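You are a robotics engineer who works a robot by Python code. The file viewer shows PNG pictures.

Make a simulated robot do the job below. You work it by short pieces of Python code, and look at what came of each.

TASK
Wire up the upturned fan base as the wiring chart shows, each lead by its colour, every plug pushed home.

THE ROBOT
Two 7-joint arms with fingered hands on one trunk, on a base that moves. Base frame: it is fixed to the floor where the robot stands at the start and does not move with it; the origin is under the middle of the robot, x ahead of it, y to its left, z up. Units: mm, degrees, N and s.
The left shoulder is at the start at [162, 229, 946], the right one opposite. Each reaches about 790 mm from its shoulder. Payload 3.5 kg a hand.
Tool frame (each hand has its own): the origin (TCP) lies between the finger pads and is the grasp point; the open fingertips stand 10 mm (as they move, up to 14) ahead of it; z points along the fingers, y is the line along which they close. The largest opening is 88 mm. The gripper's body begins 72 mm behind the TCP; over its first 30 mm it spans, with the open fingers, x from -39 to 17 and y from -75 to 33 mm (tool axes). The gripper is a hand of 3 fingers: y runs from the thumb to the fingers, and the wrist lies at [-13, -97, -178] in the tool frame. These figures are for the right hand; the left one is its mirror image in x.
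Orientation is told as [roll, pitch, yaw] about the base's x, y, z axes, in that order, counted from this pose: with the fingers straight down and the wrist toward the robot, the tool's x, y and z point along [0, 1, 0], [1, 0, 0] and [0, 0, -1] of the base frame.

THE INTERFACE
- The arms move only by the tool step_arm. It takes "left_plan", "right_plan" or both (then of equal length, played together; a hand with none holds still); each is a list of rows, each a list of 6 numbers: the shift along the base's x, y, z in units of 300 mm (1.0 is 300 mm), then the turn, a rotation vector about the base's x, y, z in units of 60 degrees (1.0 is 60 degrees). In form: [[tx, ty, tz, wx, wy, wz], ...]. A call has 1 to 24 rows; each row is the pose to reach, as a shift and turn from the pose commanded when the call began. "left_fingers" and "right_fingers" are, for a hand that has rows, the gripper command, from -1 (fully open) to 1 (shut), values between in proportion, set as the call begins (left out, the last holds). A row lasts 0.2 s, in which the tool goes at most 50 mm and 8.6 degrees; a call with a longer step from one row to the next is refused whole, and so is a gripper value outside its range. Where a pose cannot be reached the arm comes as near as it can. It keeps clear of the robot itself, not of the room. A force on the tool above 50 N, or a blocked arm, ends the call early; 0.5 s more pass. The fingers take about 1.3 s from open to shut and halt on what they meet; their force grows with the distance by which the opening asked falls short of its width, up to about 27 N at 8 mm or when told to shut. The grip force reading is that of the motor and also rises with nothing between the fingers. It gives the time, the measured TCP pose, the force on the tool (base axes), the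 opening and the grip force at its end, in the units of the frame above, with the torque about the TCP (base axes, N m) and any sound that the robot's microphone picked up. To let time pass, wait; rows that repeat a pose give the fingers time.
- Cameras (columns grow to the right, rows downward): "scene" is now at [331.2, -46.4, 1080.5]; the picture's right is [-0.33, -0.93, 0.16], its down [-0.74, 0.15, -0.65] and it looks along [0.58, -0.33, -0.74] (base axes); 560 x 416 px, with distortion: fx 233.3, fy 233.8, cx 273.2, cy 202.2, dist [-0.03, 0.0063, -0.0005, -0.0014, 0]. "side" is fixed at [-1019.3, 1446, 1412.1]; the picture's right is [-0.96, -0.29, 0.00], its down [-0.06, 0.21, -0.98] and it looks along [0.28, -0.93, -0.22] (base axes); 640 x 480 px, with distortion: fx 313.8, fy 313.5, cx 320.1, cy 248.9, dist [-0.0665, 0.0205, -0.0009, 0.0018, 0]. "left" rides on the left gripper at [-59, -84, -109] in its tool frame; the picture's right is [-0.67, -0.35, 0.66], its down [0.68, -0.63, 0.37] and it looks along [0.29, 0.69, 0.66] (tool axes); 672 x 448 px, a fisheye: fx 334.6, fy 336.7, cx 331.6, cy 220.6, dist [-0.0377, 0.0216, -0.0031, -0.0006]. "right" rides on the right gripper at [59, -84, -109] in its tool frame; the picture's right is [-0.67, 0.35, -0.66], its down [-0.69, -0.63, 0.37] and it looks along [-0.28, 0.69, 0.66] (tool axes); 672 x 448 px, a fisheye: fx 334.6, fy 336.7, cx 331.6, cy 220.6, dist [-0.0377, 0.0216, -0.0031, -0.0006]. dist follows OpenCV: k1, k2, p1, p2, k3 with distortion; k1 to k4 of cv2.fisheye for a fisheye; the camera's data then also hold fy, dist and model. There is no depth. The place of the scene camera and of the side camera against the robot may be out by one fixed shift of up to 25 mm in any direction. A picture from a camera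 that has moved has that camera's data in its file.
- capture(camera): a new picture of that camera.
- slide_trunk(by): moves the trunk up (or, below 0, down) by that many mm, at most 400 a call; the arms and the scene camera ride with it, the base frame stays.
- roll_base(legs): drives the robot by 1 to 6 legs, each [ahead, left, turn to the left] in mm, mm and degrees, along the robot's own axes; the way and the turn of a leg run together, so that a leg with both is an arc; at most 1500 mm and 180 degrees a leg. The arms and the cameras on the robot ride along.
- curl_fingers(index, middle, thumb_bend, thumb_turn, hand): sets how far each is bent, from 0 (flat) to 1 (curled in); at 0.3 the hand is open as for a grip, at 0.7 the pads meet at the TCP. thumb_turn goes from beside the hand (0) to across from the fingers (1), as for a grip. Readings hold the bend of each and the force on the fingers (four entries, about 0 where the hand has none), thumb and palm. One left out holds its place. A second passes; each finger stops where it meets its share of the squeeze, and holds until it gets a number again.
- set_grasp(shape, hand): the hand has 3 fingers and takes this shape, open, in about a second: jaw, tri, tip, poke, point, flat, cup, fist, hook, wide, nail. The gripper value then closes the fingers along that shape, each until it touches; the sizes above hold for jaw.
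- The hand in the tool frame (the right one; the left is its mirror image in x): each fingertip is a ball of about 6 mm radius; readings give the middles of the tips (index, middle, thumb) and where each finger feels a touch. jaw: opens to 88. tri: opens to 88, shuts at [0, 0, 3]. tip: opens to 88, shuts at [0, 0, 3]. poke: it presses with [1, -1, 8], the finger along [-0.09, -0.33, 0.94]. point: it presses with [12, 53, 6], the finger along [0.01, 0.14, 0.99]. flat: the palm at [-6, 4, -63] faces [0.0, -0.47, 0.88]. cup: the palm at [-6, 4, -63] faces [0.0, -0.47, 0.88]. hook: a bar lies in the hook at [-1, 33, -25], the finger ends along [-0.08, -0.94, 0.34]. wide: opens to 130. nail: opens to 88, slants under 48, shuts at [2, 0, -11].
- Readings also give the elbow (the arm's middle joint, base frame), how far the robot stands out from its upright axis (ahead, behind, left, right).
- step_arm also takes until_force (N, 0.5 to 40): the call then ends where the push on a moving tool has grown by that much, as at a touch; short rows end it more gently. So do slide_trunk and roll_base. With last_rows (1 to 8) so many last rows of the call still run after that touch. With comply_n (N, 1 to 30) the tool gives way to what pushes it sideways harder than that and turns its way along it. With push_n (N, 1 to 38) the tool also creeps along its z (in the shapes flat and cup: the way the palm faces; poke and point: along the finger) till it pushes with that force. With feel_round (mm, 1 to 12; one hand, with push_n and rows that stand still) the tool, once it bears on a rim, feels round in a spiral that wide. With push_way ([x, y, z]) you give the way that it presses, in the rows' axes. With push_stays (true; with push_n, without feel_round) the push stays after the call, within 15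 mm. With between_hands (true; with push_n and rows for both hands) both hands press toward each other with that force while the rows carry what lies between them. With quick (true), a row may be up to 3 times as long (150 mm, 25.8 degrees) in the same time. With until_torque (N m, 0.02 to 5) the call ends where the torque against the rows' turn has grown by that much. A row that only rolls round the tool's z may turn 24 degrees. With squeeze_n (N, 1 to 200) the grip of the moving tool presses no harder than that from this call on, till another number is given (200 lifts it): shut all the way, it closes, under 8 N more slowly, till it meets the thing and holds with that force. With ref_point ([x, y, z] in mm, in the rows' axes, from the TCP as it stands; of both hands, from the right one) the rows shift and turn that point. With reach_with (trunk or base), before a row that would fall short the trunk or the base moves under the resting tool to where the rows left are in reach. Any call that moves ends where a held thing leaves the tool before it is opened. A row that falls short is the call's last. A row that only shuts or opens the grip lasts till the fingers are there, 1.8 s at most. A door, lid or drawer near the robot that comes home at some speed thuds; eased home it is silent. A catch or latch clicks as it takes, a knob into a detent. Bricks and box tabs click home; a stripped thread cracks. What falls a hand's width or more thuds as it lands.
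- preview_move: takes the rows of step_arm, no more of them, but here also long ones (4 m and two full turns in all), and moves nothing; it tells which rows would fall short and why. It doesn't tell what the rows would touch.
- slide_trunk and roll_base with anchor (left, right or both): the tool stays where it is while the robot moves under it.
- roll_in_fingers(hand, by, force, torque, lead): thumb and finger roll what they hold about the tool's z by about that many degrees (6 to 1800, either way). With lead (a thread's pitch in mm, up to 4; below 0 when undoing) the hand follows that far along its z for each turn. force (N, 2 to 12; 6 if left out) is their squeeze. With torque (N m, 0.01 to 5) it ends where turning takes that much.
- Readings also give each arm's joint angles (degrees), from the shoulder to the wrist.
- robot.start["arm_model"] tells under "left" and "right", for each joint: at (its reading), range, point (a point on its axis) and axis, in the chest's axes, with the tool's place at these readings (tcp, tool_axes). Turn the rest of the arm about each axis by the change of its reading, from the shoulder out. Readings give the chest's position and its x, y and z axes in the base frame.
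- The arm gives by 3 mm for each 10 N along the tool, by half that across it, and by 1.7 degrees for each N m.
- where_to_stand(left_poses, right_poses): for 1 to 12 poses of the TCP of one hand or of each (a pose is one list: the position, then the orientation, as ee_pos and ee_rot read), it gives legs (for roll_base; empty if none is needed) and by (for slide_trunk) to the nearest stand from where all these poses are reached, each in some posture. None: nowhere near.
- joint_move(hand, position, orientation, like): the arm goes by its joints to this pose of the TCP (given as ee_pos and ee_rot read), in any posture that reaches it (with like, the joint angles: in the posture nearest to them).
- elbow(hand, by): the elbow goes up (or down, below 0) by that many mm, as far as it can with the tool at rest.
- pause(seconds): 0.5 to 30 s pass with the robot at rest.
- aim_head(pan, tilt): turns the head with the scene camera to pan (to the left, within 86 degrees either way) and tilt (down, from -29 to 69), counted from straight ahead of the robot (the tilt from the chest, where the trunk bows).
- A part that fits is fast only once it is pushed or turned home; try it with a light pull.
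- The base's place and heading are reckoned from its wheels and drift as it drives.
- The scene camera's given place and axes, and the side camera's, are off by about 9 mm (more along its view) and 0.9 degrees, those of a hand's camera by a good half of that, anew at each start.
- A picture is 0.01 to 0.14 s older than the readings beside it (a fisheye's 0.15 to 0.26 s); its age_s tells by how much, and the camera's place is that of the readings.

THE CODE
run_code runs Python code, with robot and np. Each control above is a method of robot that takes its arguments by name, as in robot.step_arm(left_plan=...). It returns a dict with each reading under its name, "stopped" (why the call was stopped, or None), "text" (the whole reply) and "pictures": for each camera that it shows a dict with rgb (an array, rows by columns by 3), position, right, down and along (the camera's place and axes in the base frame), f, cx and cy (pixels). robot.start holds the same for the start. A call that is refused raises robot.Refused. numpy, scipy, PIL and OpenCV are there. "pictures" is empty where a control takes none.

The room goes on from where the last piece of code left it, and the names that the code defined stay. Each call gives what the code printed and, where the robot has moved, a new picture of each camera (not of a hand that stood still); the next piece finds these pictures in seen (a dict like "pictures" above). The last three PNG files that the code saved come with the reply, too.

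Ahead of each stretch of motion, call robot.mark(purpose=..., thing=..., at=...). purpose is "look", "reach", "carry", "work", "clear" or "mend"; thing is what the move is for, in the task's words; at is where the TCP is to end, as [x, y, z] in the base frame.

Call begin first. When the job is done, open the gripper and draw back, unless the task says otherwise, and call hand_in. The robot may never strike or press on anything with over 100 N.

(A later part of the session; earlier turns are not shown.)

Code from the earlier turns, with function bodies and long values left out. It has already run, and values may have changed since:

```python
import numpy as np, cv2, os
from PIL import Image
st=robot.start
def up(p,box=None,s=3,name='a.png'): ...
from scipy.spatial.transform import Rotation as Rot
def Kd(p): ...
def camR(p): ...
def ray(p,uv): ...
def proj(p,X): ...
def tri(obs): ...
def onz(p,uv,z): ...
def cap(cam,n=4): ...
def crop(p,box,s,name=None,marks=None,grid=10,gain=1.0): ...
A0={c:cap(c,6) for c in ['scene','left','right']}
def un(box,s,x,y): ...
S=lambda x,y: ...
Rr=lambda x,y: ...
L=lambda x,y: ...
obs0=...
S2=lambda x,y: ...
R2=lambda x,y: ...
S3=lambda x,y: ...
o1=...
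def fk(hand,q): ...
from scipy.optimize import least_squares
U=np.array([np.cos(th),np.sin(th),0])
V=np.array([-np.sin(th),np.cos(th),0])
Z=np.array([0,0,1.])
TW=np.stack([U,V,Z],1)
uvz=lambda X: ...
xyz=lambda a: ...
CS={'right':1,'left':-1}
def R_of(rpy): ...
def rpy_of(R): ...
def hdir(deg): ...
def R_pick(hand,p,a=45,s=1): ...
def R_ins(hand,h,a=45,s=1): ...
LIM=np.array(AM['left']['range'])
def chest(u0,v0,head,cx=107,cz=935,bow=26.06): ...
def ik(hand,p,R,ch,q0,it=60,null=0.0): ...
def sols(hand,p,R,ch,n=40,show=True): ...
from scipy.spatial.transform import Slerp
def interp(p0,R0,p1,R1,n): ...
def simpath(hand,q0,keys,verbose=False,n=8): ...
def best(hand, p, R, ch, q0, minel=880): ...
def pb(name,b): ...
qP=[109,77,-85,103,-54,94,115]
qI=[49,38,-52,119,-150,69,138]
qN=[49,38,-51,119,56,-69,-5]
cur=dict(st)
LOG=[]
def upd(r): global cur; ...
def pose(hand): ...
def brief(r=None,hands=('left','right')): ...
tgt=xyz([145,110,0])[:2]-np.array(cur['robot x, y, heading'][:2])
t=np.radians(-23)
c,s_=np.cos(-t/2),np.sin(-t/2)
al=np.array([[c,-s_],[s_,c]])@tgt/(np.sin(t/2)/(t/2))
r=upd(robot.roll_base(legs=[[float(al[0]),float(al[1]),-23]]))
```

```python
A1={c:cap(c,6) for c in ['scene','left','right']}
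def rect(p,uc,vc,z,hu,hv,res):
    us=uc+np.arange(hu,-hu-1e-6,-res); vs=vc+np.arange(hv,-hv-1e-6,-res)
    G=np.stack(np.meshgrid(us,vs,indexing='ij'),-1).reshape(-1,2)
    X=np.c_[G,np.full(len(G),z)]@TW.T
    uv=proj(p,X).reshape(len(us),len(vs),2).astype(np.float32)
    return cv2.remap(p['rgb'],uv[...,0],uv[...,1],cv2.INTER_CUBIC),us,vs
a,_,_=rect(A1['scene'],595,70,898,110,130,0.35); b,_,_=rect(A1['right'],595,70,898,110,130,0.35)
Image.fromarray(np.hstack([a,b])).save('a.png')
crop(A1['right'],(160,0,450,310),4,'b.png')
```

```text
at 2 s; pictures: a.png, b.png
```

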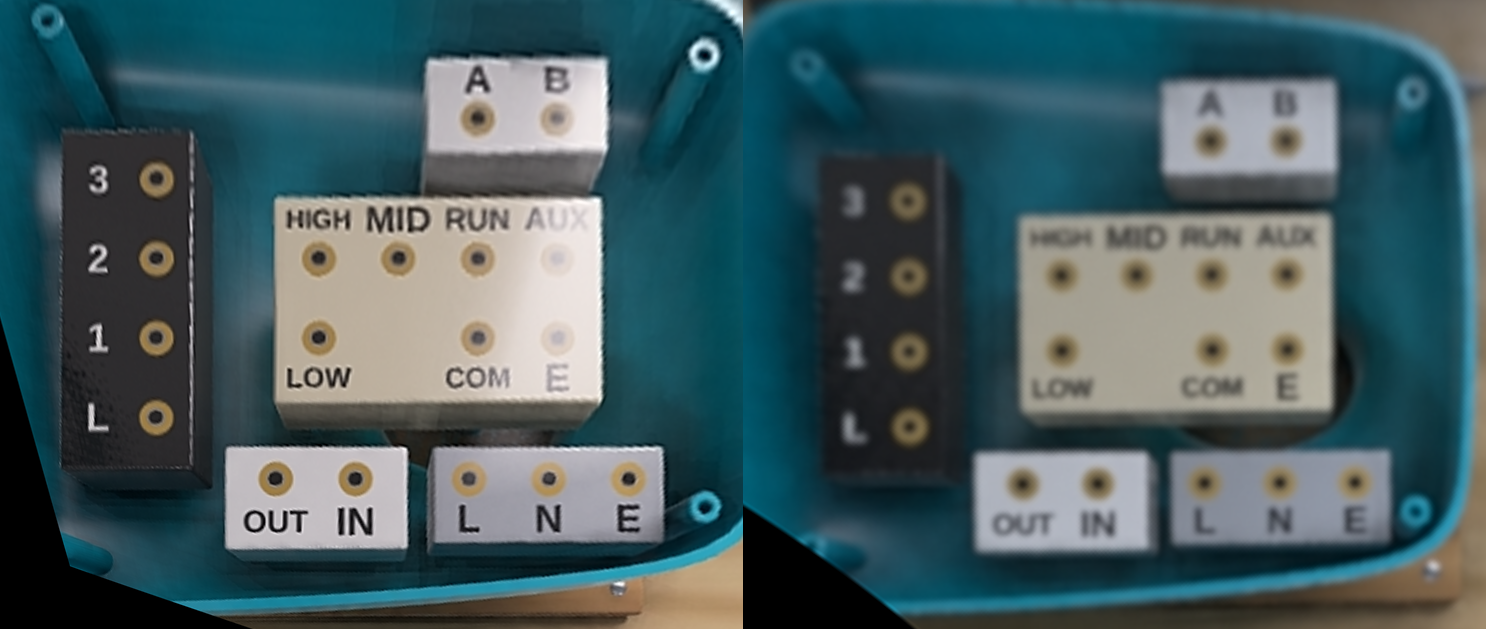

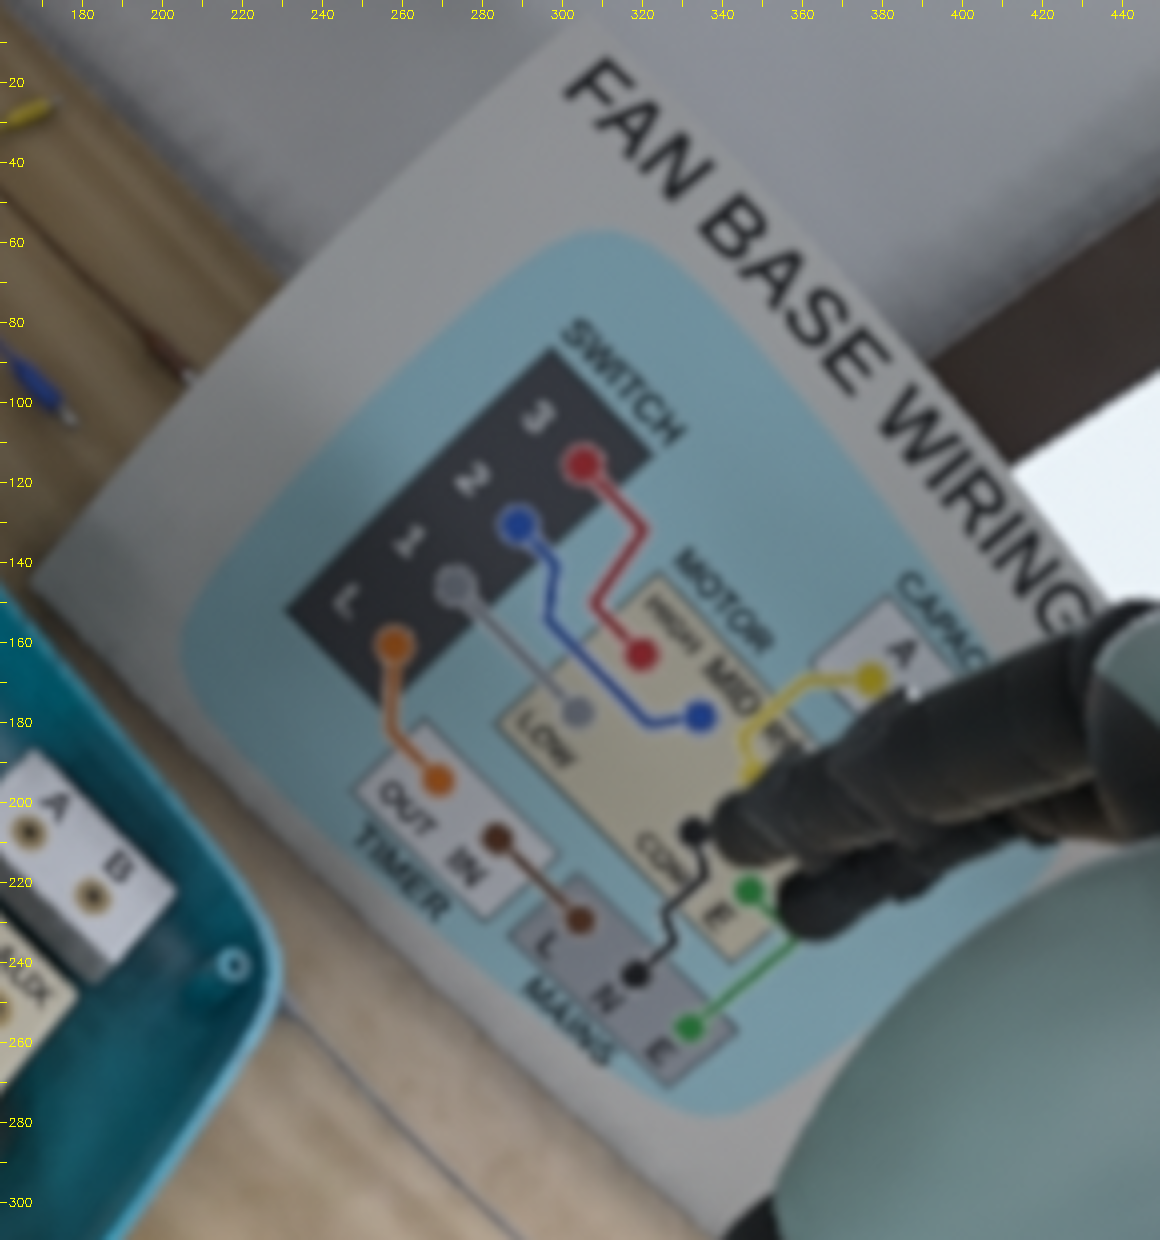

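```python
from scipy import ndimage as ndi
from scipy.optimize import minimize
def ringfit(p,X,rmax=7.0,search=3.0):
    """X: predicted world point; returns pixel of the ring centre, score"""
    a=uvz(X); res=0.25; H=rmax+search+1.5
    uv0=proj(p,X)
    if not(4<uv0[0]<p['rgb'].shape[1]-4 and 4<uv0[1]<p['rgb'].shape[0]-4): return None,0
    im,us,vs=rect(p,a[0],a[1],a[2],H,H,res); im=im.astype(float)
    rr=np.arange(0.6,rmax,0.4); tt=np.linspace(0,2*np.pi,36,endpoint=False)
    du=rr[:,None]*np.cos(tt); dv=rr[:,None]*np.sin(tt)
    def cost(c):
        ii=(H-(c[0]+du))/res; jj=(H-(c[1]+dv))/res
        s=np.stack([ndi.map_coordinates(im[...,k],[ii,jj],order=1,mode='nearest') for k in range(3)],-1)
        m=s.mean(1,keepdims=True); w=((s-m)**2).mean(); tot=((s-s.mean((0,1)))**2).mean()
        return w/(tot+20)
    g=np.arange(-search,search+.01,1.0)
    c0=min(((x,y) for x in g for y in g),key=cost)
    o=minimize(cost,c0,method='Nelder-Mead',options=dict(xatol=.02,fatol=1e-4,initial_simplex=np.array([c0,(c0[0]+.5,c0[1]),(c0[0],c0[1]+.5)])))
    return proj(p,xyz([a[0]+o.x[0],a[1]+o.x[1],a[2]])),1-o.fun
sc_px=dict(SW3=(156,179),SW2=(156,258),SW1=(156,338),SWL=(156,417),HIGH=(318,258),MID=(398,258),RUN=(478,258),AUX=(557,258),LOW=(318,338),COM=(478,338),ME=(557,338),A=(478,118),B=(557,118),OUT=(275,479),IN=(355,479),L=(469,479),N=(549,479),E=(628,479))
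NAMES=list(sc_px)
g={}
for k,(x,y) in sc_px.items():
    uv,s=ringfit(A1['scene'],xyz([595+110-y*.35,70+130-x*.35,898]),search=1)
    g[k]=uvz(onz(A1['scene'],uv,898))[:2]
    print(k,round(s,2),g[k].round(2))
sc=26/np.mean([g['HIGH'][1]-g['MID'][1],g['MID'][1]-g['RUN'][1],g['SW3'][0]-g['SW2'][0],g['SW2'][0]-g['SW1'][0],g['SW1'][0]-g['SWL'][0],g['L'][1]-g['N'][1],g['N'][1]-g['E'][1]])
print({k:((v-g['HIGH'])*sc).round(1).tolist() for k,v in g.items()})
```

```text
SW3 0.95 [642.52 145.31]
SW2 0.96 [614.76 145.38]
SW1 0.97 [586.92 145.45]
SWL 0.97 [559.09 145.54]
HIGH 0.98 [614.77  88.59]
MID 0.98 [614.77  60.66]
RUN 0.98 [614.64  32.94]
AUX 0.93 [614.59   5.56]
LOW 0.98 [586.98  88.58]
COM 0.97 [586.87  32.98]
ME 0.97 [586.67   5.07]
A 0.98 [663.77  32.96]
B 0.94 [663.92   5.87]
OUT 0.98 [537.62 103.69]
IN 0.99 [537.54  75.77]
L 0.97 [537.51  36.1 ]
N 0.95 [537.49   7.98]
E 0.98 [537.52 -19.9 ]
{'SW3': [25.9, 52.9], 'SW2': [-0.0, 53.0], 'SW1': [-26.0, 53.0], 'SWL': [-51.9, 53.1], 'HIGH': [0.0, 0.0], 'MID': [0.0, -26.1], 'RUN': [-0.1, -51.9], 'AUX': [-0.2, -77.5], 'LOW': [-25.9, -0.0], 'COM': [-26.0, -51.9], 'ME': [-26.2, -77.9], 'A': [45.7, -51.9], 'B': [45.9, -77.2], 'OUT': [-72.0, 14.1], 'IN': [-72.1, -12.0], 'L': [-72.1, -49.0], 'N': [-72.1, -75.2], 'E': [-72.1, -101.2]}
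at 2 s; pictures: none, as the robot has not moved
```

```python
GRID=dict(SW3=(26,53),SW2=(0,53),SW1=(-26,53),SWL=(-52,53),HIGH=(0,0),MID=(0,-26),RUN=(0,-52),AUX=(0,-78),LOW=(-26,0),COM=(-26,-52),ME=(-26,-78),A=(46,-52),B=(46,-78),OUT=(-72,14),IN=(-72,-12),L=(-72,-49),N=(-72,-75),E=(-72,-101))
def chnow(): 
    C=np.array(cur['chest axes']).T; u,_,vt=np.linalg.svd(C); return np.array(cur['chest position']),u@vt
print(uvz(onz(A1['left'],(566,372),808)),uvz(onz(A1['left'],(555,352),808)))
ph=xyz([610,287,950]); Rh=R_pick('left',-U)
b=best('left',ph,Rh,chnow(),qP,minel=1000); pb('hover',b)
robot.mark(purpose='reach',thing='red lead, near plug',at=list(map(float,xyz([595,287,812]))))
r=upd(robot.set_grasp(shape='tip',hand='left')); print(r['text'])
```

```text
[578.42499906 288.48884998 808.        ] [607.54598281 285.78481434 808.        ]
   hover (45, array([119.,  76., -75.,  89., -60., 119., 115.]), array([ 514.,  548., 1016.]))
time_s: 3.1
left_ee_pos: [747.3, 40.9, 1125.5]
left_ee_rot: [0.0, 0.1, -22.8]
left_force: [0.3, 0.2, -0.3]
left_ft_torque: [0.0, 0.01, -0.01]
left_grip_width: 88.0
left_grip_force: 0.0
left_shape: tip
left_bend: [0.31, 0.92, 0.3, 0.97]
left_finger forces: [0.0, 0.0, 0.0, 0.1, 0.0, 0.1]
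left_fingertips: [[-0.5, 48.9, 2.0], [7.3, -3.1, -38.4], [0.6, -49.5, 0.7]]
left_joint angles: [152.2, 77.3, -66.8, 92.8, 148.8, -137.1, 102.1]
left_elbow: [633.5, 308.4, 1117.2]
right_ee_pos: [489.4, -273.8, 1132.7]
right_ee_rot: [0.0, 0.1, -22.7]
right_force: [-0.2, 0.0, 0.2]
right_ft_torque: [-0.01, 0.01, 0.0]
right_grip_width: 87.4
right_grip_force: 0.1
right_shape: jaw
right_bend: [0.3, 0.3, 0.3, 0.97]
right_finger forces: [0.1, 0.0, 0.0, 0.0, 0.0, 0.0]
right_fingertips: [[5.1, 49.1, 2.1], [-8.6, 50.0, 3.2], [0.1, -50.2, 0.6]]
right_joint angles: [167.6, 78.6, -70.6, 106.9, -125.7, 145.2, -169.5]
right_elbow: [274.2, -451.2, 1151.7]
trunk travel left (down, up): [-39.0, 415.0]
robot x, y, heading: [175.5, 45.1, -22.8]
stands out: [585.0, 248.0, 490.0, 489.0]
chest position: [272.2, 4.4, 934.5]
chest axes: [[0.8288, -0.3466, -0.4394], [0.3858, 0.9226, -0.0001], [0.4054, -0.1695, 0.8983]]
head pan, tilt: [-21.5, 24.1]
at 3 s; pictures: scene, side
```

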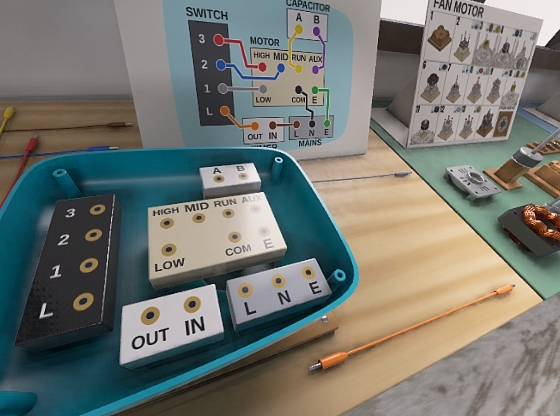

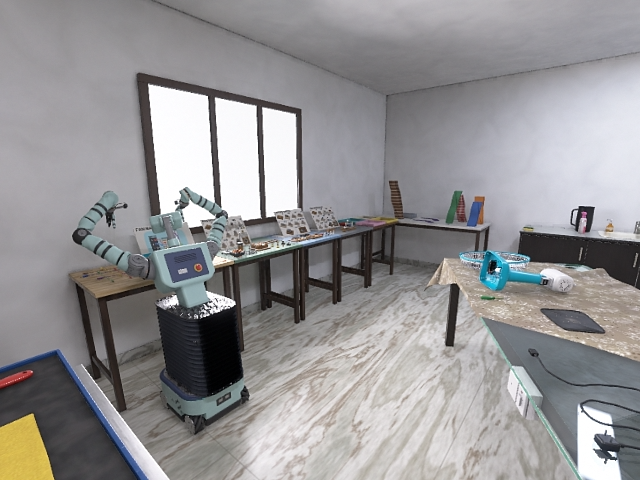

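```python
def jpath(hand,q1,n=12):
    q0=np.array(cur[hand+'_joint angles']); c0,C=chnow()
    for t in np.linspace(0,1,n):
        p,R,pts,_=fk(hand,q0+(np.array(q1)-q0)*t); P=C@p+c0; Rw=C@R
        print(round(t,2),'tcp',uvz(P).round(0),'wrist',uvz(C@pts[5]+c0).round(0),'cam',uvz(P+Rw@np.array([59*CS[hand],-84,-109])).round(0))
jpath('left',b[1])
def rows_for(hand,poses,ref=None):
    p0,R0=ref or pose(hand)
    return [list(map(float,np.r_[(p-p0)/300,Rot.from_matrix(R@R0.T).as_rotvec(degrees=True)/60])) for p,R in poses]
r=robot.preview_move(left_plan=rows_for('left',[(ph,Rh),(xyz([595,287,812]),Rh),(xyz([600,287,1150]),R_ins('left',hdir(150)))])); print(r['text'])
```

```text
0.0 tcp [ 665.  329. 1130.] wrist [ 567.  341. 1307.] cam [ 581.  269. 1239.]
0.09 tcp [ 716.  299. 1138.] wrist [ 589.  342. 1291.] cam [ 623.  258. 1249.]
0.18 tcp [ 769.  277. 1165.] wrist [ 611.  344. 1273.] cam [ 656.  256. 1262.]
0.27 tcp [ 808.  261. 1204.] wrist [ 631.  347. 1254.] cam [ 674.  258. 1271.]
0.36 tcp [ 822.  243. 1242.] wrist [ 650.  350. 1234.] cam [ 676.  260. 1271.]
0.45 tcp [ 811.  218. 1263.] wrist [ 668.  353. 1213.] cam [ 668.  262. 1255.]
0.55 tcp [ 780.  190. 1254.] wrist [ 685.  357. 1191.] cam [ 656.  267. 1224.]
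0.64 tcp [ 741.  168. 1210.] wrist [ 700.  362. 1167.] cam [ 645.  279. 1182.]
0.73 tcp [ 701.  164. 1140.] wrist [ 713.  367. 1143.] cam [ 638.  300. 1139.]
0.82 tcp [ 666.  187. 1061.] wrist [ 725.  372. 1118.] cam [ 637.  328. 1103.]
0.91 tcp [636. 232. 993.] wrist [ 736.  378. 1093.] cam [ 640.  354. 1080.]
1.0 tcp [610. 287. 950.] wrist [ 745.  384. 1066.] cam [ 646.  371. 1069.]
left hand would fall short: row 1, 2, 3 (row 1: joint 5 at its end (1 is at the shoulder); short by 104.0 mm and 54.0 degrees; another posture of the arm reaches the last pose; with reach_with the robot looks for a place from which the rows are in reach)
left fingertips at the last pose, as now bent (base frame): [[623.0, 0.0, 1151.0], [651.0, 50.0, 1184.0], [702.0, 60.0, 1151.0]]
at 3 s; pictures: scene, side
```

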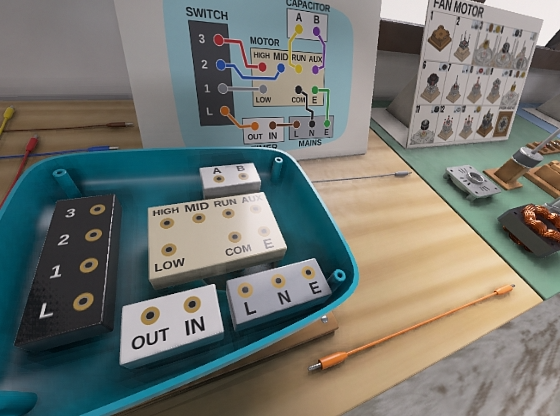

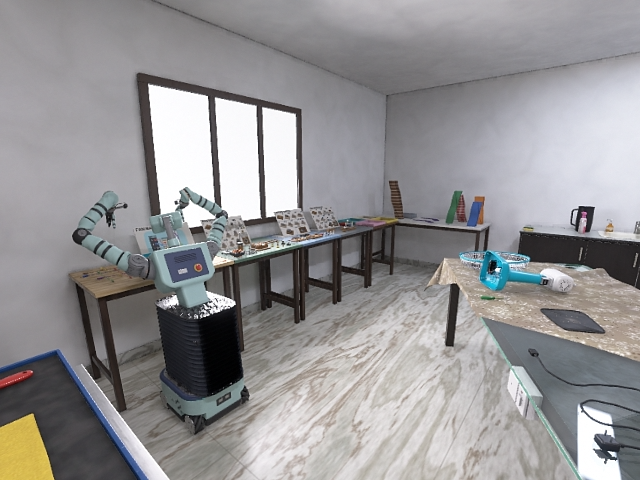

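```python
fl=lambda a:[float(x) for x in a]
try:
    r=upd(robot.joint_move(hand='left',position=fl(ph),orientation=fl(rpy_of(Rh)),like=fl(b[1]))); brief(r)
except robot.Refused as e: print('refused',e)
```

```text
left uvz [609.3 287.3 949.2] rot [-45.2, -0.2, -113.0] F [-0.5 -0.4  0.6] w 88.0 gf 0.1 q [122.  77. -77.  91. -58. 118. 115.] el [ 510.  549. 1019.]
right uvz [ 557.3  -59.6 1133.3] rot [0.0, 0.1, -22.7] F [ 0.6  0.2 -0.4] w 87.4 gf 0.1 q [ 168.   78.  -71.  106. -126.  146. -170.] el [ 426. -306. 1147.]
at 8 s; pictures: scene, left, side
```

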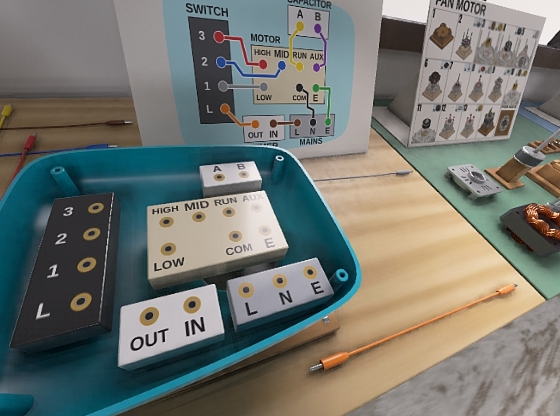

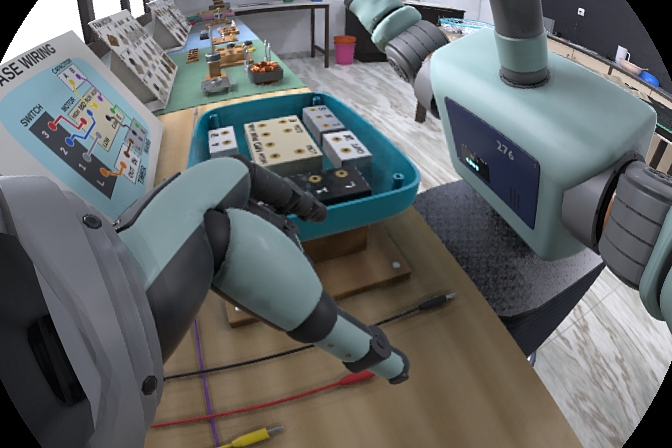

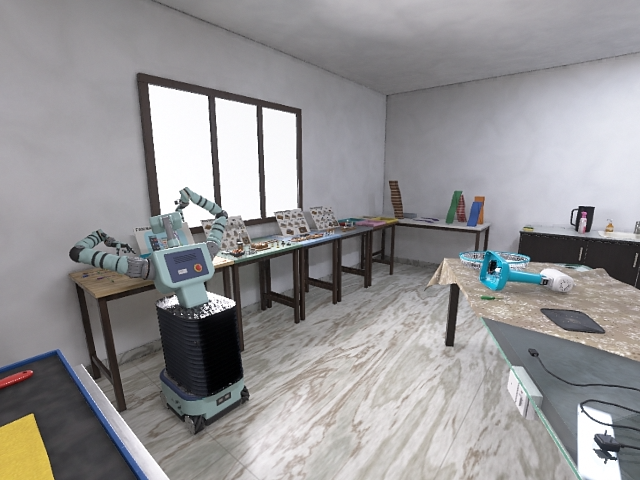

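```python
A2={c:cap(c,5) for c in ['scene','left','right']}
OFF={c:np.zeros(6) for c in ['left','right','scene']}
TUB=np.array([608.,88.,898.,0.,1.0]) # u,v,z,yaw deg,scale
def sock(k,T=None):
    T=TUB if T is None else T; a=np.radians(T[3]); g=np.array(GRID[k])*T[4]
    return xyz([T[0]+g[0]*np.cos(a)-g[1]*np.sin(a),T[1]+g[0]*np.sin(a)+g[1]*np.cos(a),T[2]])
def corr(p,cam,off=None,odo=None):
    off=OFF[cam] if off is None else off
    raw=p.get('raw',p); R=camR(raw); q=dict(raw); q['raw']=raw
    pos=raw['position']+R@off[:3]; R2=R@Rot.from_rotvec(off[3:],degrees=True).as_matrix()
    if odo is not None:
        Rz=Rot.from_euler('z',odo[2],degrees=True).as_matrix(); pos=Rz@pos+np.r_[odo[:2],0]; R2=Rz@R2
    q['position']=pos; q['right'],q['down'],q['along']=R2.T; q['cam']=cam; return q
VIEWS=[] # (cam,p,stance,{name:uv})
def detect(p,names=None,search=3,minsc=.8,shift=np.zeros(3)):
    d={}
    for k in names or NAMES:
        uv,s=ringfit(p,sock(k)+shift,search=search)
        if uv is not None and s>minsc: d[k]=uv
    return d
def det_from(p,px):
    d={}
    for k,uv in px.items():
        u2,s=ringfit(p,onz(p,uv,898),search=1)
        if u2 is not None and s>.75: d[k]=u2
    return d
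for c in ['scene','left','right']:
    VIEWS.append((c,A0[c],0,det_from(A0[c],{k:o[c] for k,o in obs0.items() if c in o and k in GRID})))
d=det_from(A1['scene'],{k:proj(A1['scene'],xyz([*g[k],898])) for k in NAMES}); VIEWS.append(('scene',A1['scene'],1,d))
VIEWS.append(('scene',A2['scene'],1,det_from(A2['scene'],{k:proj(A2['scene'],xyz([*g[k],898])) for k in NAMES})))
VIEWS.append(('right',A1['right'],1,detect(A1['right'])))
VIEWS.append(('right',A2['right'],1,detect(A2['right'])))
VIEWS.append(('left',A1['left'],1,detect(A1['left'],search=4)))
VIEWS.append(('left',A2['left'],1,detect(A2['left'],search=5,minsc=.75)))
print([(v[0],len(v[3])) for v in VIEWS])
crop(A2['left'],(190,80,430,250),5,'a.png',marks=list(VIEWS[-1][3].values()))
```

```text
[('scene', 15), ('left', 6), ('right', 18), ('scene', 18), ('scene', 18), ('right', 18), ('right', 18), ('left', 2), ('left', 7)]
at 8 s; pictures: a.png
```

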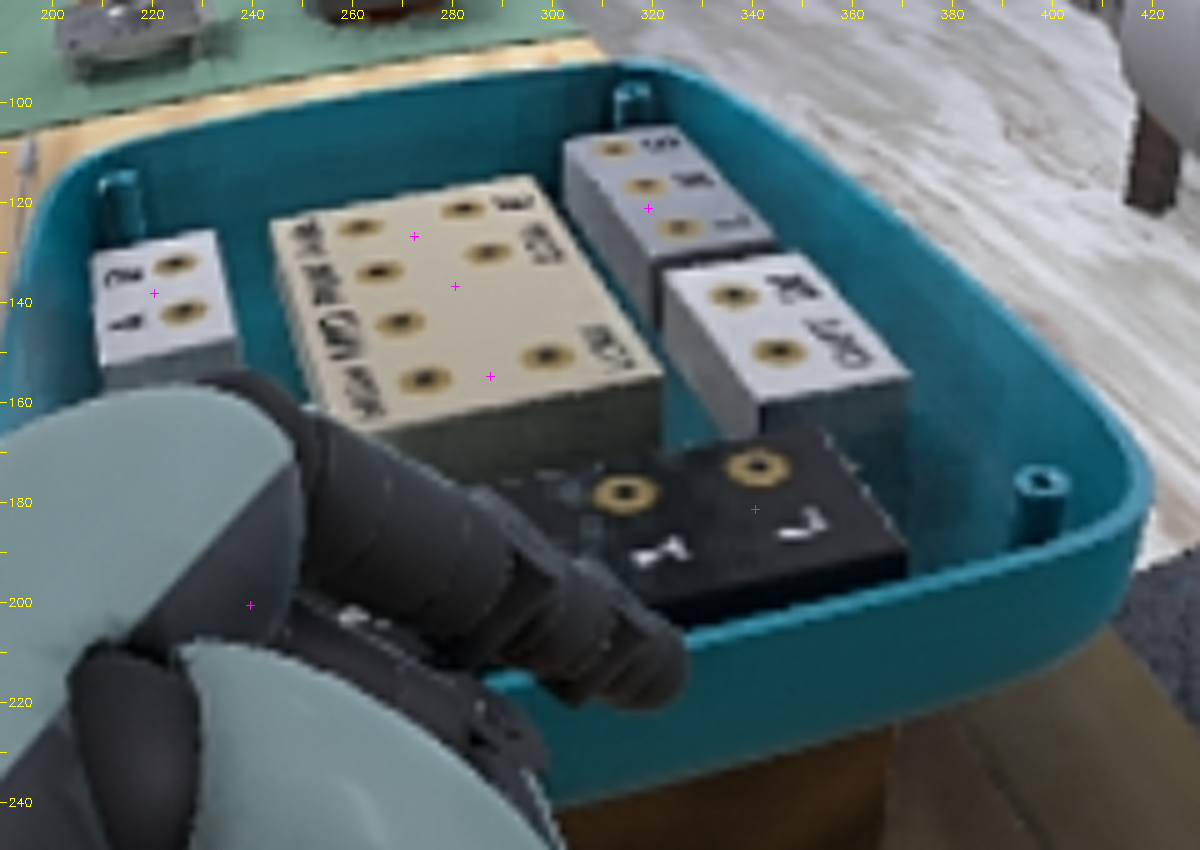

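```python
def ringfit(p,X,rmax=7.0,search=3.0):
    a=uvz(X); res=0.25; H=rmax+search+1.5
    uv0=proj(p,X)
    if not(4<uv0[0]<p['rgb'].shape[1]-4 and 4<uv0[1]<p['rgb'].shape[0]-4): return None,0
    im,us,vs=rect(p,a[0],a[1],a[2],H,H,res); im=im.astype(float)
    rr=np.arange(0.6,rmax,0.4); tt=np.linspace(0,2*np.pi,36,endpoint=False)
    du=rr[:,None]*np.cos(tt); dv=rr[:,None]*np.sin(tt)
    def cost(c):
        ii=(H-(c[0]+du))/res; jj=(H-(c[1]+dv))/res
        s=np.stack([ndi.map_coordinates(im[...,k],[ii,jj],order=1,mode='nearest') for k in range(3)],-1)
        m=s.mean(1,keepdims=True); w=((s-m)**2).mean(); tot=((s-s.mean((0,1)))**2).mean()
        return (w+15)/(tot+15)
    g=np.arange(-search,search+.01,1.0)
    c0=min(((x,y) for x in g for y in g),key=cost)
    o=minimize(cost,c0,method='Nelder-Mead',options=dict(xatol=.02,fatol=1e-4,initial_simplex=np.array([c0,(c0[0]+.5,c0[1]),(c0[0],c0[1]+.5)])))
    if np.abs(o.x).max()>search+1.5: return None,0
    return proj(p,xyz([a[0]+o.x[0],a[1]+o.x[1],a[2]])),1-o.fun
f=lambda x,y:un((190,80),5,x,y)
px=dict(B=f(174,264),A=f(183,311),AUX=f(360,228),RUN=f(379,272),MID=f(400,322),HIGH=f(425,380),ME=f(464,209),COM=f(488,252),LOW=f(547,356),E=f(613,149),N=f(645,186),L=f(679,227),IN=f(734,295),OUT=f(779,350),SWL=f(758,468),SW1=f(626,494))
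VIEWS[-1]=('left',A2['left'],1,det_from(A2['left'],px))
VIEWS[-2]=('left',A1['left'],1,det_from(A1['left'],dict(SW3=(636,226),SW2=(652,244),SW1=(667,262))))
print([(v[0],len(v[3])) for v in VIEWS])
def bundle(views,verbose=True,posesig=(0.4,0.1)):
    global TUB,ODO
    cams=['left','right','scene']; nv=len(views); stances=sorted({v[2] for v in views}); last=stances[-1]
    def unpack(x):
        off={c:x[6*i:6*i+6] for i,c in enumerate(cams)}; T=x[18:23]
        odo={s:x[23+3*i:26+3*i] for i,s in enumerate(stances[:-1])}; odo[last]=None
        k=23+3*(len(stances)-1); return off,T,odo,x[k:].reshape(nv,6)
    def res(x,rep=False):
        off,T,odo,dv=unpack(x); out=[]
        for (c,p,s,d),e in zip(views,dv):
            if not d: continue
            q=corr(p,c,off[c]+e,odo[s]); r=proj(q,np.array([sock(k,T) for k in d]))-np.array(list(d.values()))
            out.append(r.ravel()/0.25)
            if rep: print('  ',c,s,len(d),'rms px %.2f'%np.sqrt((r**2).mean()),'pose dev',e.round(2))
        for c in cams: out.append(off[c]/(np.array([3,3,4,.4,.4,.4]) if c!='scene' else np.array([15,15,15,.7,.7,.7])))
        for s in stances[:-1]: out.append(odo[s]/np.array([6,6,.5]))
        out.append([(T[4]-1)/0.002]); out.append((dv/np.array([posesig[0]]*3+[posesig[1]]*3)).ravel())
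        return np.concatenate(out)
    x0=np.r_[OFF['left'],OFF['right'],OFF['scene'],TUB,np.zeros(3*(len(stances)-1)),np.zeros(6*nv)]
    o=least_squares(res,x0,loss='soft_l1',f_scale=2,x_scale='jac')
    off,T,odo,dv=unpack(o.x); cov=np.linalg.inv(o.jac.T@o.jac); sd=np.sqrt(np.diag(cov))
    for c in cams: OFF[c]=off[c].copy()
    TUB=T.copy(); ODO=odo
    if verbose:
        res(o.x,verbose>1)
        for i,c in enumerate(cams): print(c,off[c].round(2),'sd',sd[6*i:6*i+6].round(2))
        print('TUB',T.round(3),'sd',sd[18:23].round(3),'odo',odo)
bundle(VIEWS,2)
```

```text
[('scene', 15), ('left', 6), ('right', 18), ('scene', 18), ('scene', 18), ('right', 18), ('right', 18), ('left', 2), ('left', 16)]
   scene 0 15 rms px 0.15 pose dev [-0.09  0.06 -0.22  0.02 -0.02  0.02]
   left 0 6 rms px 0.08 pose dev [-0.01  0.03 -0.08  0.02  0.03 -0.01]
   right 0 18 rms px 0.05 pose dev [ 0.38 -0.11  0.02  0.07  0.16  0.03]
   scene 1 18 rms px 0.16 pose dev [-0.01 -0.02  0.14 -0.01  0.01 -0.01]
   scene 1 18 rms px 0.16 pose dev [ 0.1  -0.03  0.09 -0.    0.01 -0.01]
   right 1 18 rms px 0.09 pose dev [-0.58 -0.04  0.54 -0.03 -0.05 -0.  ]
   right 1 18 rms px 0.06 pose dev [ 0.15  0.21 -0.61 -0.04 -0.09 -0.03]
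   left 1 2 rms px 0.04 pose dev [-0.02 -0.13  0.03  0.03 -0.01 -0.04]
   left 1 16 rms px 0.07 pose dev [ 0.03  0.14 -0.01 -0.05 -0.03  0.03]
left [ -0.41   2.21 -10.22  -0.05  -0.38  -0.35] sd [1.38 1.97 1.24 0.14 0.2  0.16]
right [ 0.97  3.09 -1.74 -0.15 -0.07 -0.01] sd [2.25 1.53 1.61 0.19 0.15 0.17]
scene [ 0.98  7.86  6.38  0.3  -0.15 -0.16] sd [1.24 2.27 1.47 0.1  0.17 0.17]
TUB [6.03425e+02 8.54570e+01 9.01150e+02 2.80000e-01 9.99000e-01] sd [1.471e+00 1.117e+00 2.224e+00 2.200e-01 2.000e-03] odo {0: array([-1.01377568,  3.17550371, -0.04438686]), 1: None}
at 8 s; pictures: none, as the robot has not moved
```

```python
def tips(hand):
    p,R=pose(hand); return p+np.array(cur[hand+'_fingertips'])@R.T
def circ(im,p,X,r,box,s,col=(255,0,255)):
    v=X-p['position']; v/=np.linalg.norm(v); a=np.cross(v,Z); a/=np.linalg.norm(a); b=np.cross(v,a)
    t=np.linspace(0,2*np.pi,40); uv=proj(p,X+r*(np.outer(np.cos(t),a)+np.outer(np.sin(t),b)))
    cv2.polylines(im,[((uv-box[:2]+.5)*s).astype(np.int32)],True,col,1)
ims=[]
for h,box in (('left',(290,170,430,410)),('right',(240,170,380,410))):
    im=crop(A2[h],box,4,gain=1.4)
    for X in tips(h):
        circ(im,corr(A2[h],h),X,6,np.array(box),4); circ(im,A2[h],X,6,np.array(box),4,(0,255,0))
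    ims.append(im)
Image.fromarray(np.hstack(ims)).save('a.png')
```

```text
at 8 s; pictures: a.png
```

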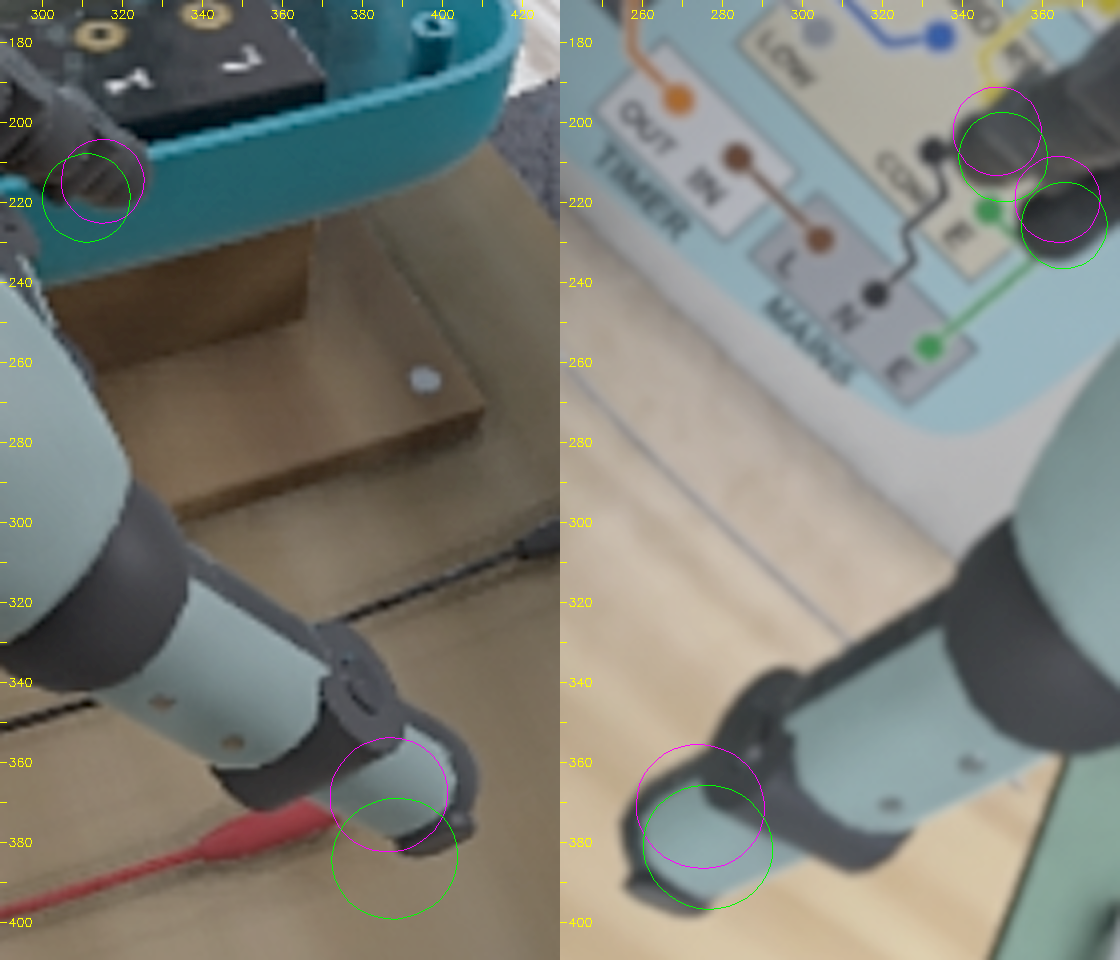

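```python
CMD={}
def path(hand,wps,vmax=40,wmax=7.5,nmin=2,start=None):
    """smooth rows through waypoints [(p,R),...]; returns list of poses"""
    p0,R0=start or CMD.get(hand) or pose(hand)
    P=[p0]+[np.array(w[0],float) for w in wps]; Rs=[R0]
    for w in wps: Rs.append(w[1] if w[1] is not None else Rs[-1])
    seg=[max(np.linalg.norm(P[i+1]-P[i])/vmax,np.degrees(Rot.from_matrix(Rs[i+1]@Rs[i].T).magnitude())/wmax,1e-3) for i in range(len(wps))]
    T=np.r_[0,np.cumsum(seg)]
    return dict(P=np.array(P),Rs=Rs,T=T,n=max(nmin,int(np.ceil(T[-1]+min(1.5,T[-1]*.6)))))
def sample(pl,n):
    T=pl['T']; x=(np.arange(n)+.5)/n; rp=min(.5,1.5/n)
    v=np.minimum(1,np.minimum(x,1-x)/rp); s=np.cumsum(v); s=s/s[-1]*T[-1]; s[-1]=T[-1]
    sl=Slerp(T,Rot.from_matrix(pl['Rs'])); out=[]
    for i,t in enumerate(s):
        w=min(0.6,t,T[-1]-t) if len(T)>2 else 0   # round the corners a little
        ts=np.linspace(t-w,t+w,7)
        out.append((np.array([np.interp(ts,T,pl['P'][:,k]).mean() for k in range(3)]),sl(min(t,T[-1])).as_matrix()))
    return out
def gv(w): return float(np.clip(1-2*w/88,-1,1))
def go(left=None,right=None,lw=None,rw=None,vmax=40,wmax=7.5,nmin=2,hold=0,preview=False,quiet=False,**kw):
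    pls={h:path(h,w,vmax,wmax,nmin) for h,w in (('left',left),('right',right)) if w is not None}
    n=max(p['n'] for p in pls.values()); ps={h:sample(p,n) for h,p in pls.items()}
    for h in ps: ps[h]+= [ps[h][-1]]*hold
    n+=hold
    if preview:
        idx=np.unique(np.linspace(0,n-1,min(n,24)).round().astype(int))
        r=robot.preview_move(**{h+'_plan':rows_for(h,[ps[h][i] for i in idx],CMD.get(h)) for h in ps}); print(r['text'].split('\nleft fingertips')[0].split('\nright fingertips')[0]); return r
    nch=int(np.ceil(n/24)); ch=int(np.ceil(n/nch))
    for i in range(0,n,ch):
        a={h+'_plan':rows_for(h,ps[h][i:i+ch],CMD.get(h)) for h in ps}
        if i==0:
            if lw is not None: a['left_fingers']=gv(lw)
            if rw is not None: a['right_fingers']=gv(rw)
        r=upd(robot.step_arm(**a,**kw)); LOG.append(r['text'])
        for h in ps:
            pm,Rm=pose(h); pe,Re=ps[h][min(i+ch,n)-1]
            off=np.linalg.norm(pm-pe)>4 or np.degrees(Rot.from_matrix(Rm@Re.T).magnitude())>2.5
            if r['stopped'] or off or 'push_n' in kw or 'comply_n' in kw: CMD.pop(h,None)
            else: CMD[h]=(pe,Re)
            if off and not r['stopped'] and 'push_n' not in kw: print('OFF TARGET',h,uvz(pm-pe).round(1),[l for l in r['text'].split('\n') if 'short' in l]); r['stopped']='short'
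        if r['stopped']: break
    if not quiet: brief(r,list(ps))
    return r
def extra(r):
    known=('time_s','left_','right_','trunk travel','robot x','stands out','chest ','head pan')
    print('\n'.join(l for l in r['text'].split('\n') if not l.startswith(known)))
CMD['left']=(ph,Rh)
L1=corr(A1['left'],'left'); L2=corr(A2['left'],'left'); L0=corr(A0['left'],'left',odo=ODO[0])
print('red back',uvz(tri([(L1,(555,352)),(L2,(339,382.5)),(L0,o1['red_n_back']['left'])])[0]))
print('black front',uvz(tri([(L1,(633,412)),(L2,(446,298)),(L0,o1['blk_n_front']['left'])])[0]))
print('yel front',uvz(tri([(L1,(509,322)),(L2,(270,433)),(L0,o1['yel_n_front']['left'])])[0]))
r=go(left=[(xyz([603,286,850]),Rh)],lw=26,nmin=6)
print(cur['left_fingertips'],cur['left_bend'])
```

```text
red back [604.84528891 286.58276768 804.85535465]
black front [475.451322   245.81470807 809.22003704]
yel front [673.72141657 312.17958304 806.9583311 ]
left uvz [603.9 286.7 849.6] rot [-45.2, -0.2, -113.0] F [0.9 0.  0.3] w 25.5 gf 0.1 q [111.  78. -79.  98. -57. 105. 114.] el [512. 564. 984.]
[[-1.2, 18.3, 3.3], [7.3, -2.4, -38.7], [0.7, -19.0, 3.3]] [0.59, 0.93, 0.6, 1.0]
at 10 s; pictures: scene, left, side
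```

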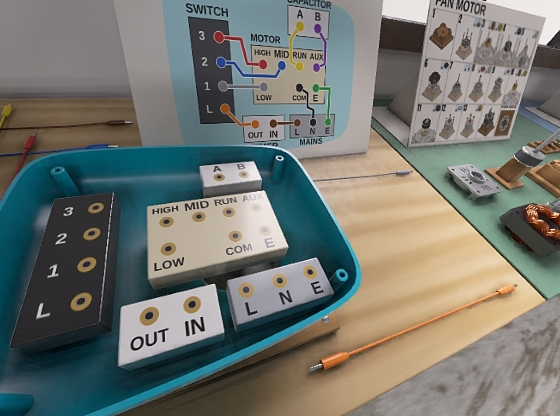

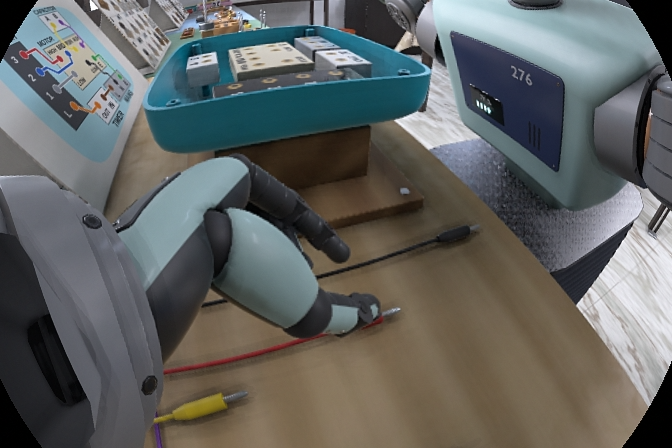

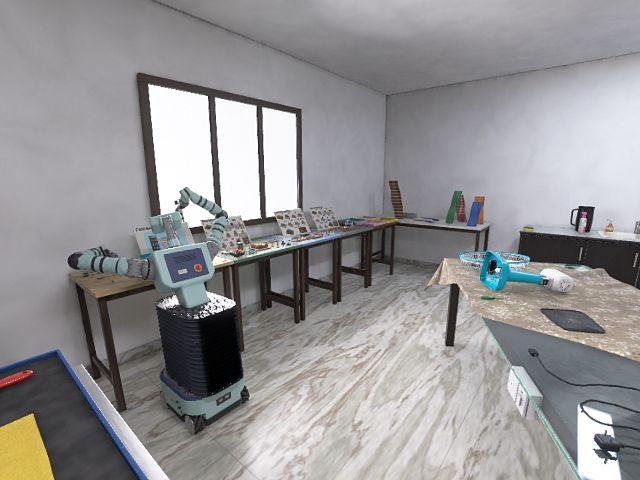

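```python
A3={'left':cap('left',5)}; L3=corr(A3['left'],'left')
im=crop(L3,(300,210,490,345),7,gain=1.5)
for X in tips('left')[[0,2]]: circ(im,L3,X,6,np.array([300,210]),7)
Image.fromarray(im).save('a.png')
a=crop(L3,(150,375,260,435),10,gain=1.3); b=crop(L2,(200,410,310,448),10,gain=1.3); c=crop(L2,(400,285,470,315),10,gain=1.6)
Image.fromarray(np.vstack([a,b,np.pad(c,((0,0),(0,400),(0,0)))])).save('b.png')
```

```text
at 10 s; pictures: a.png, b.png
```

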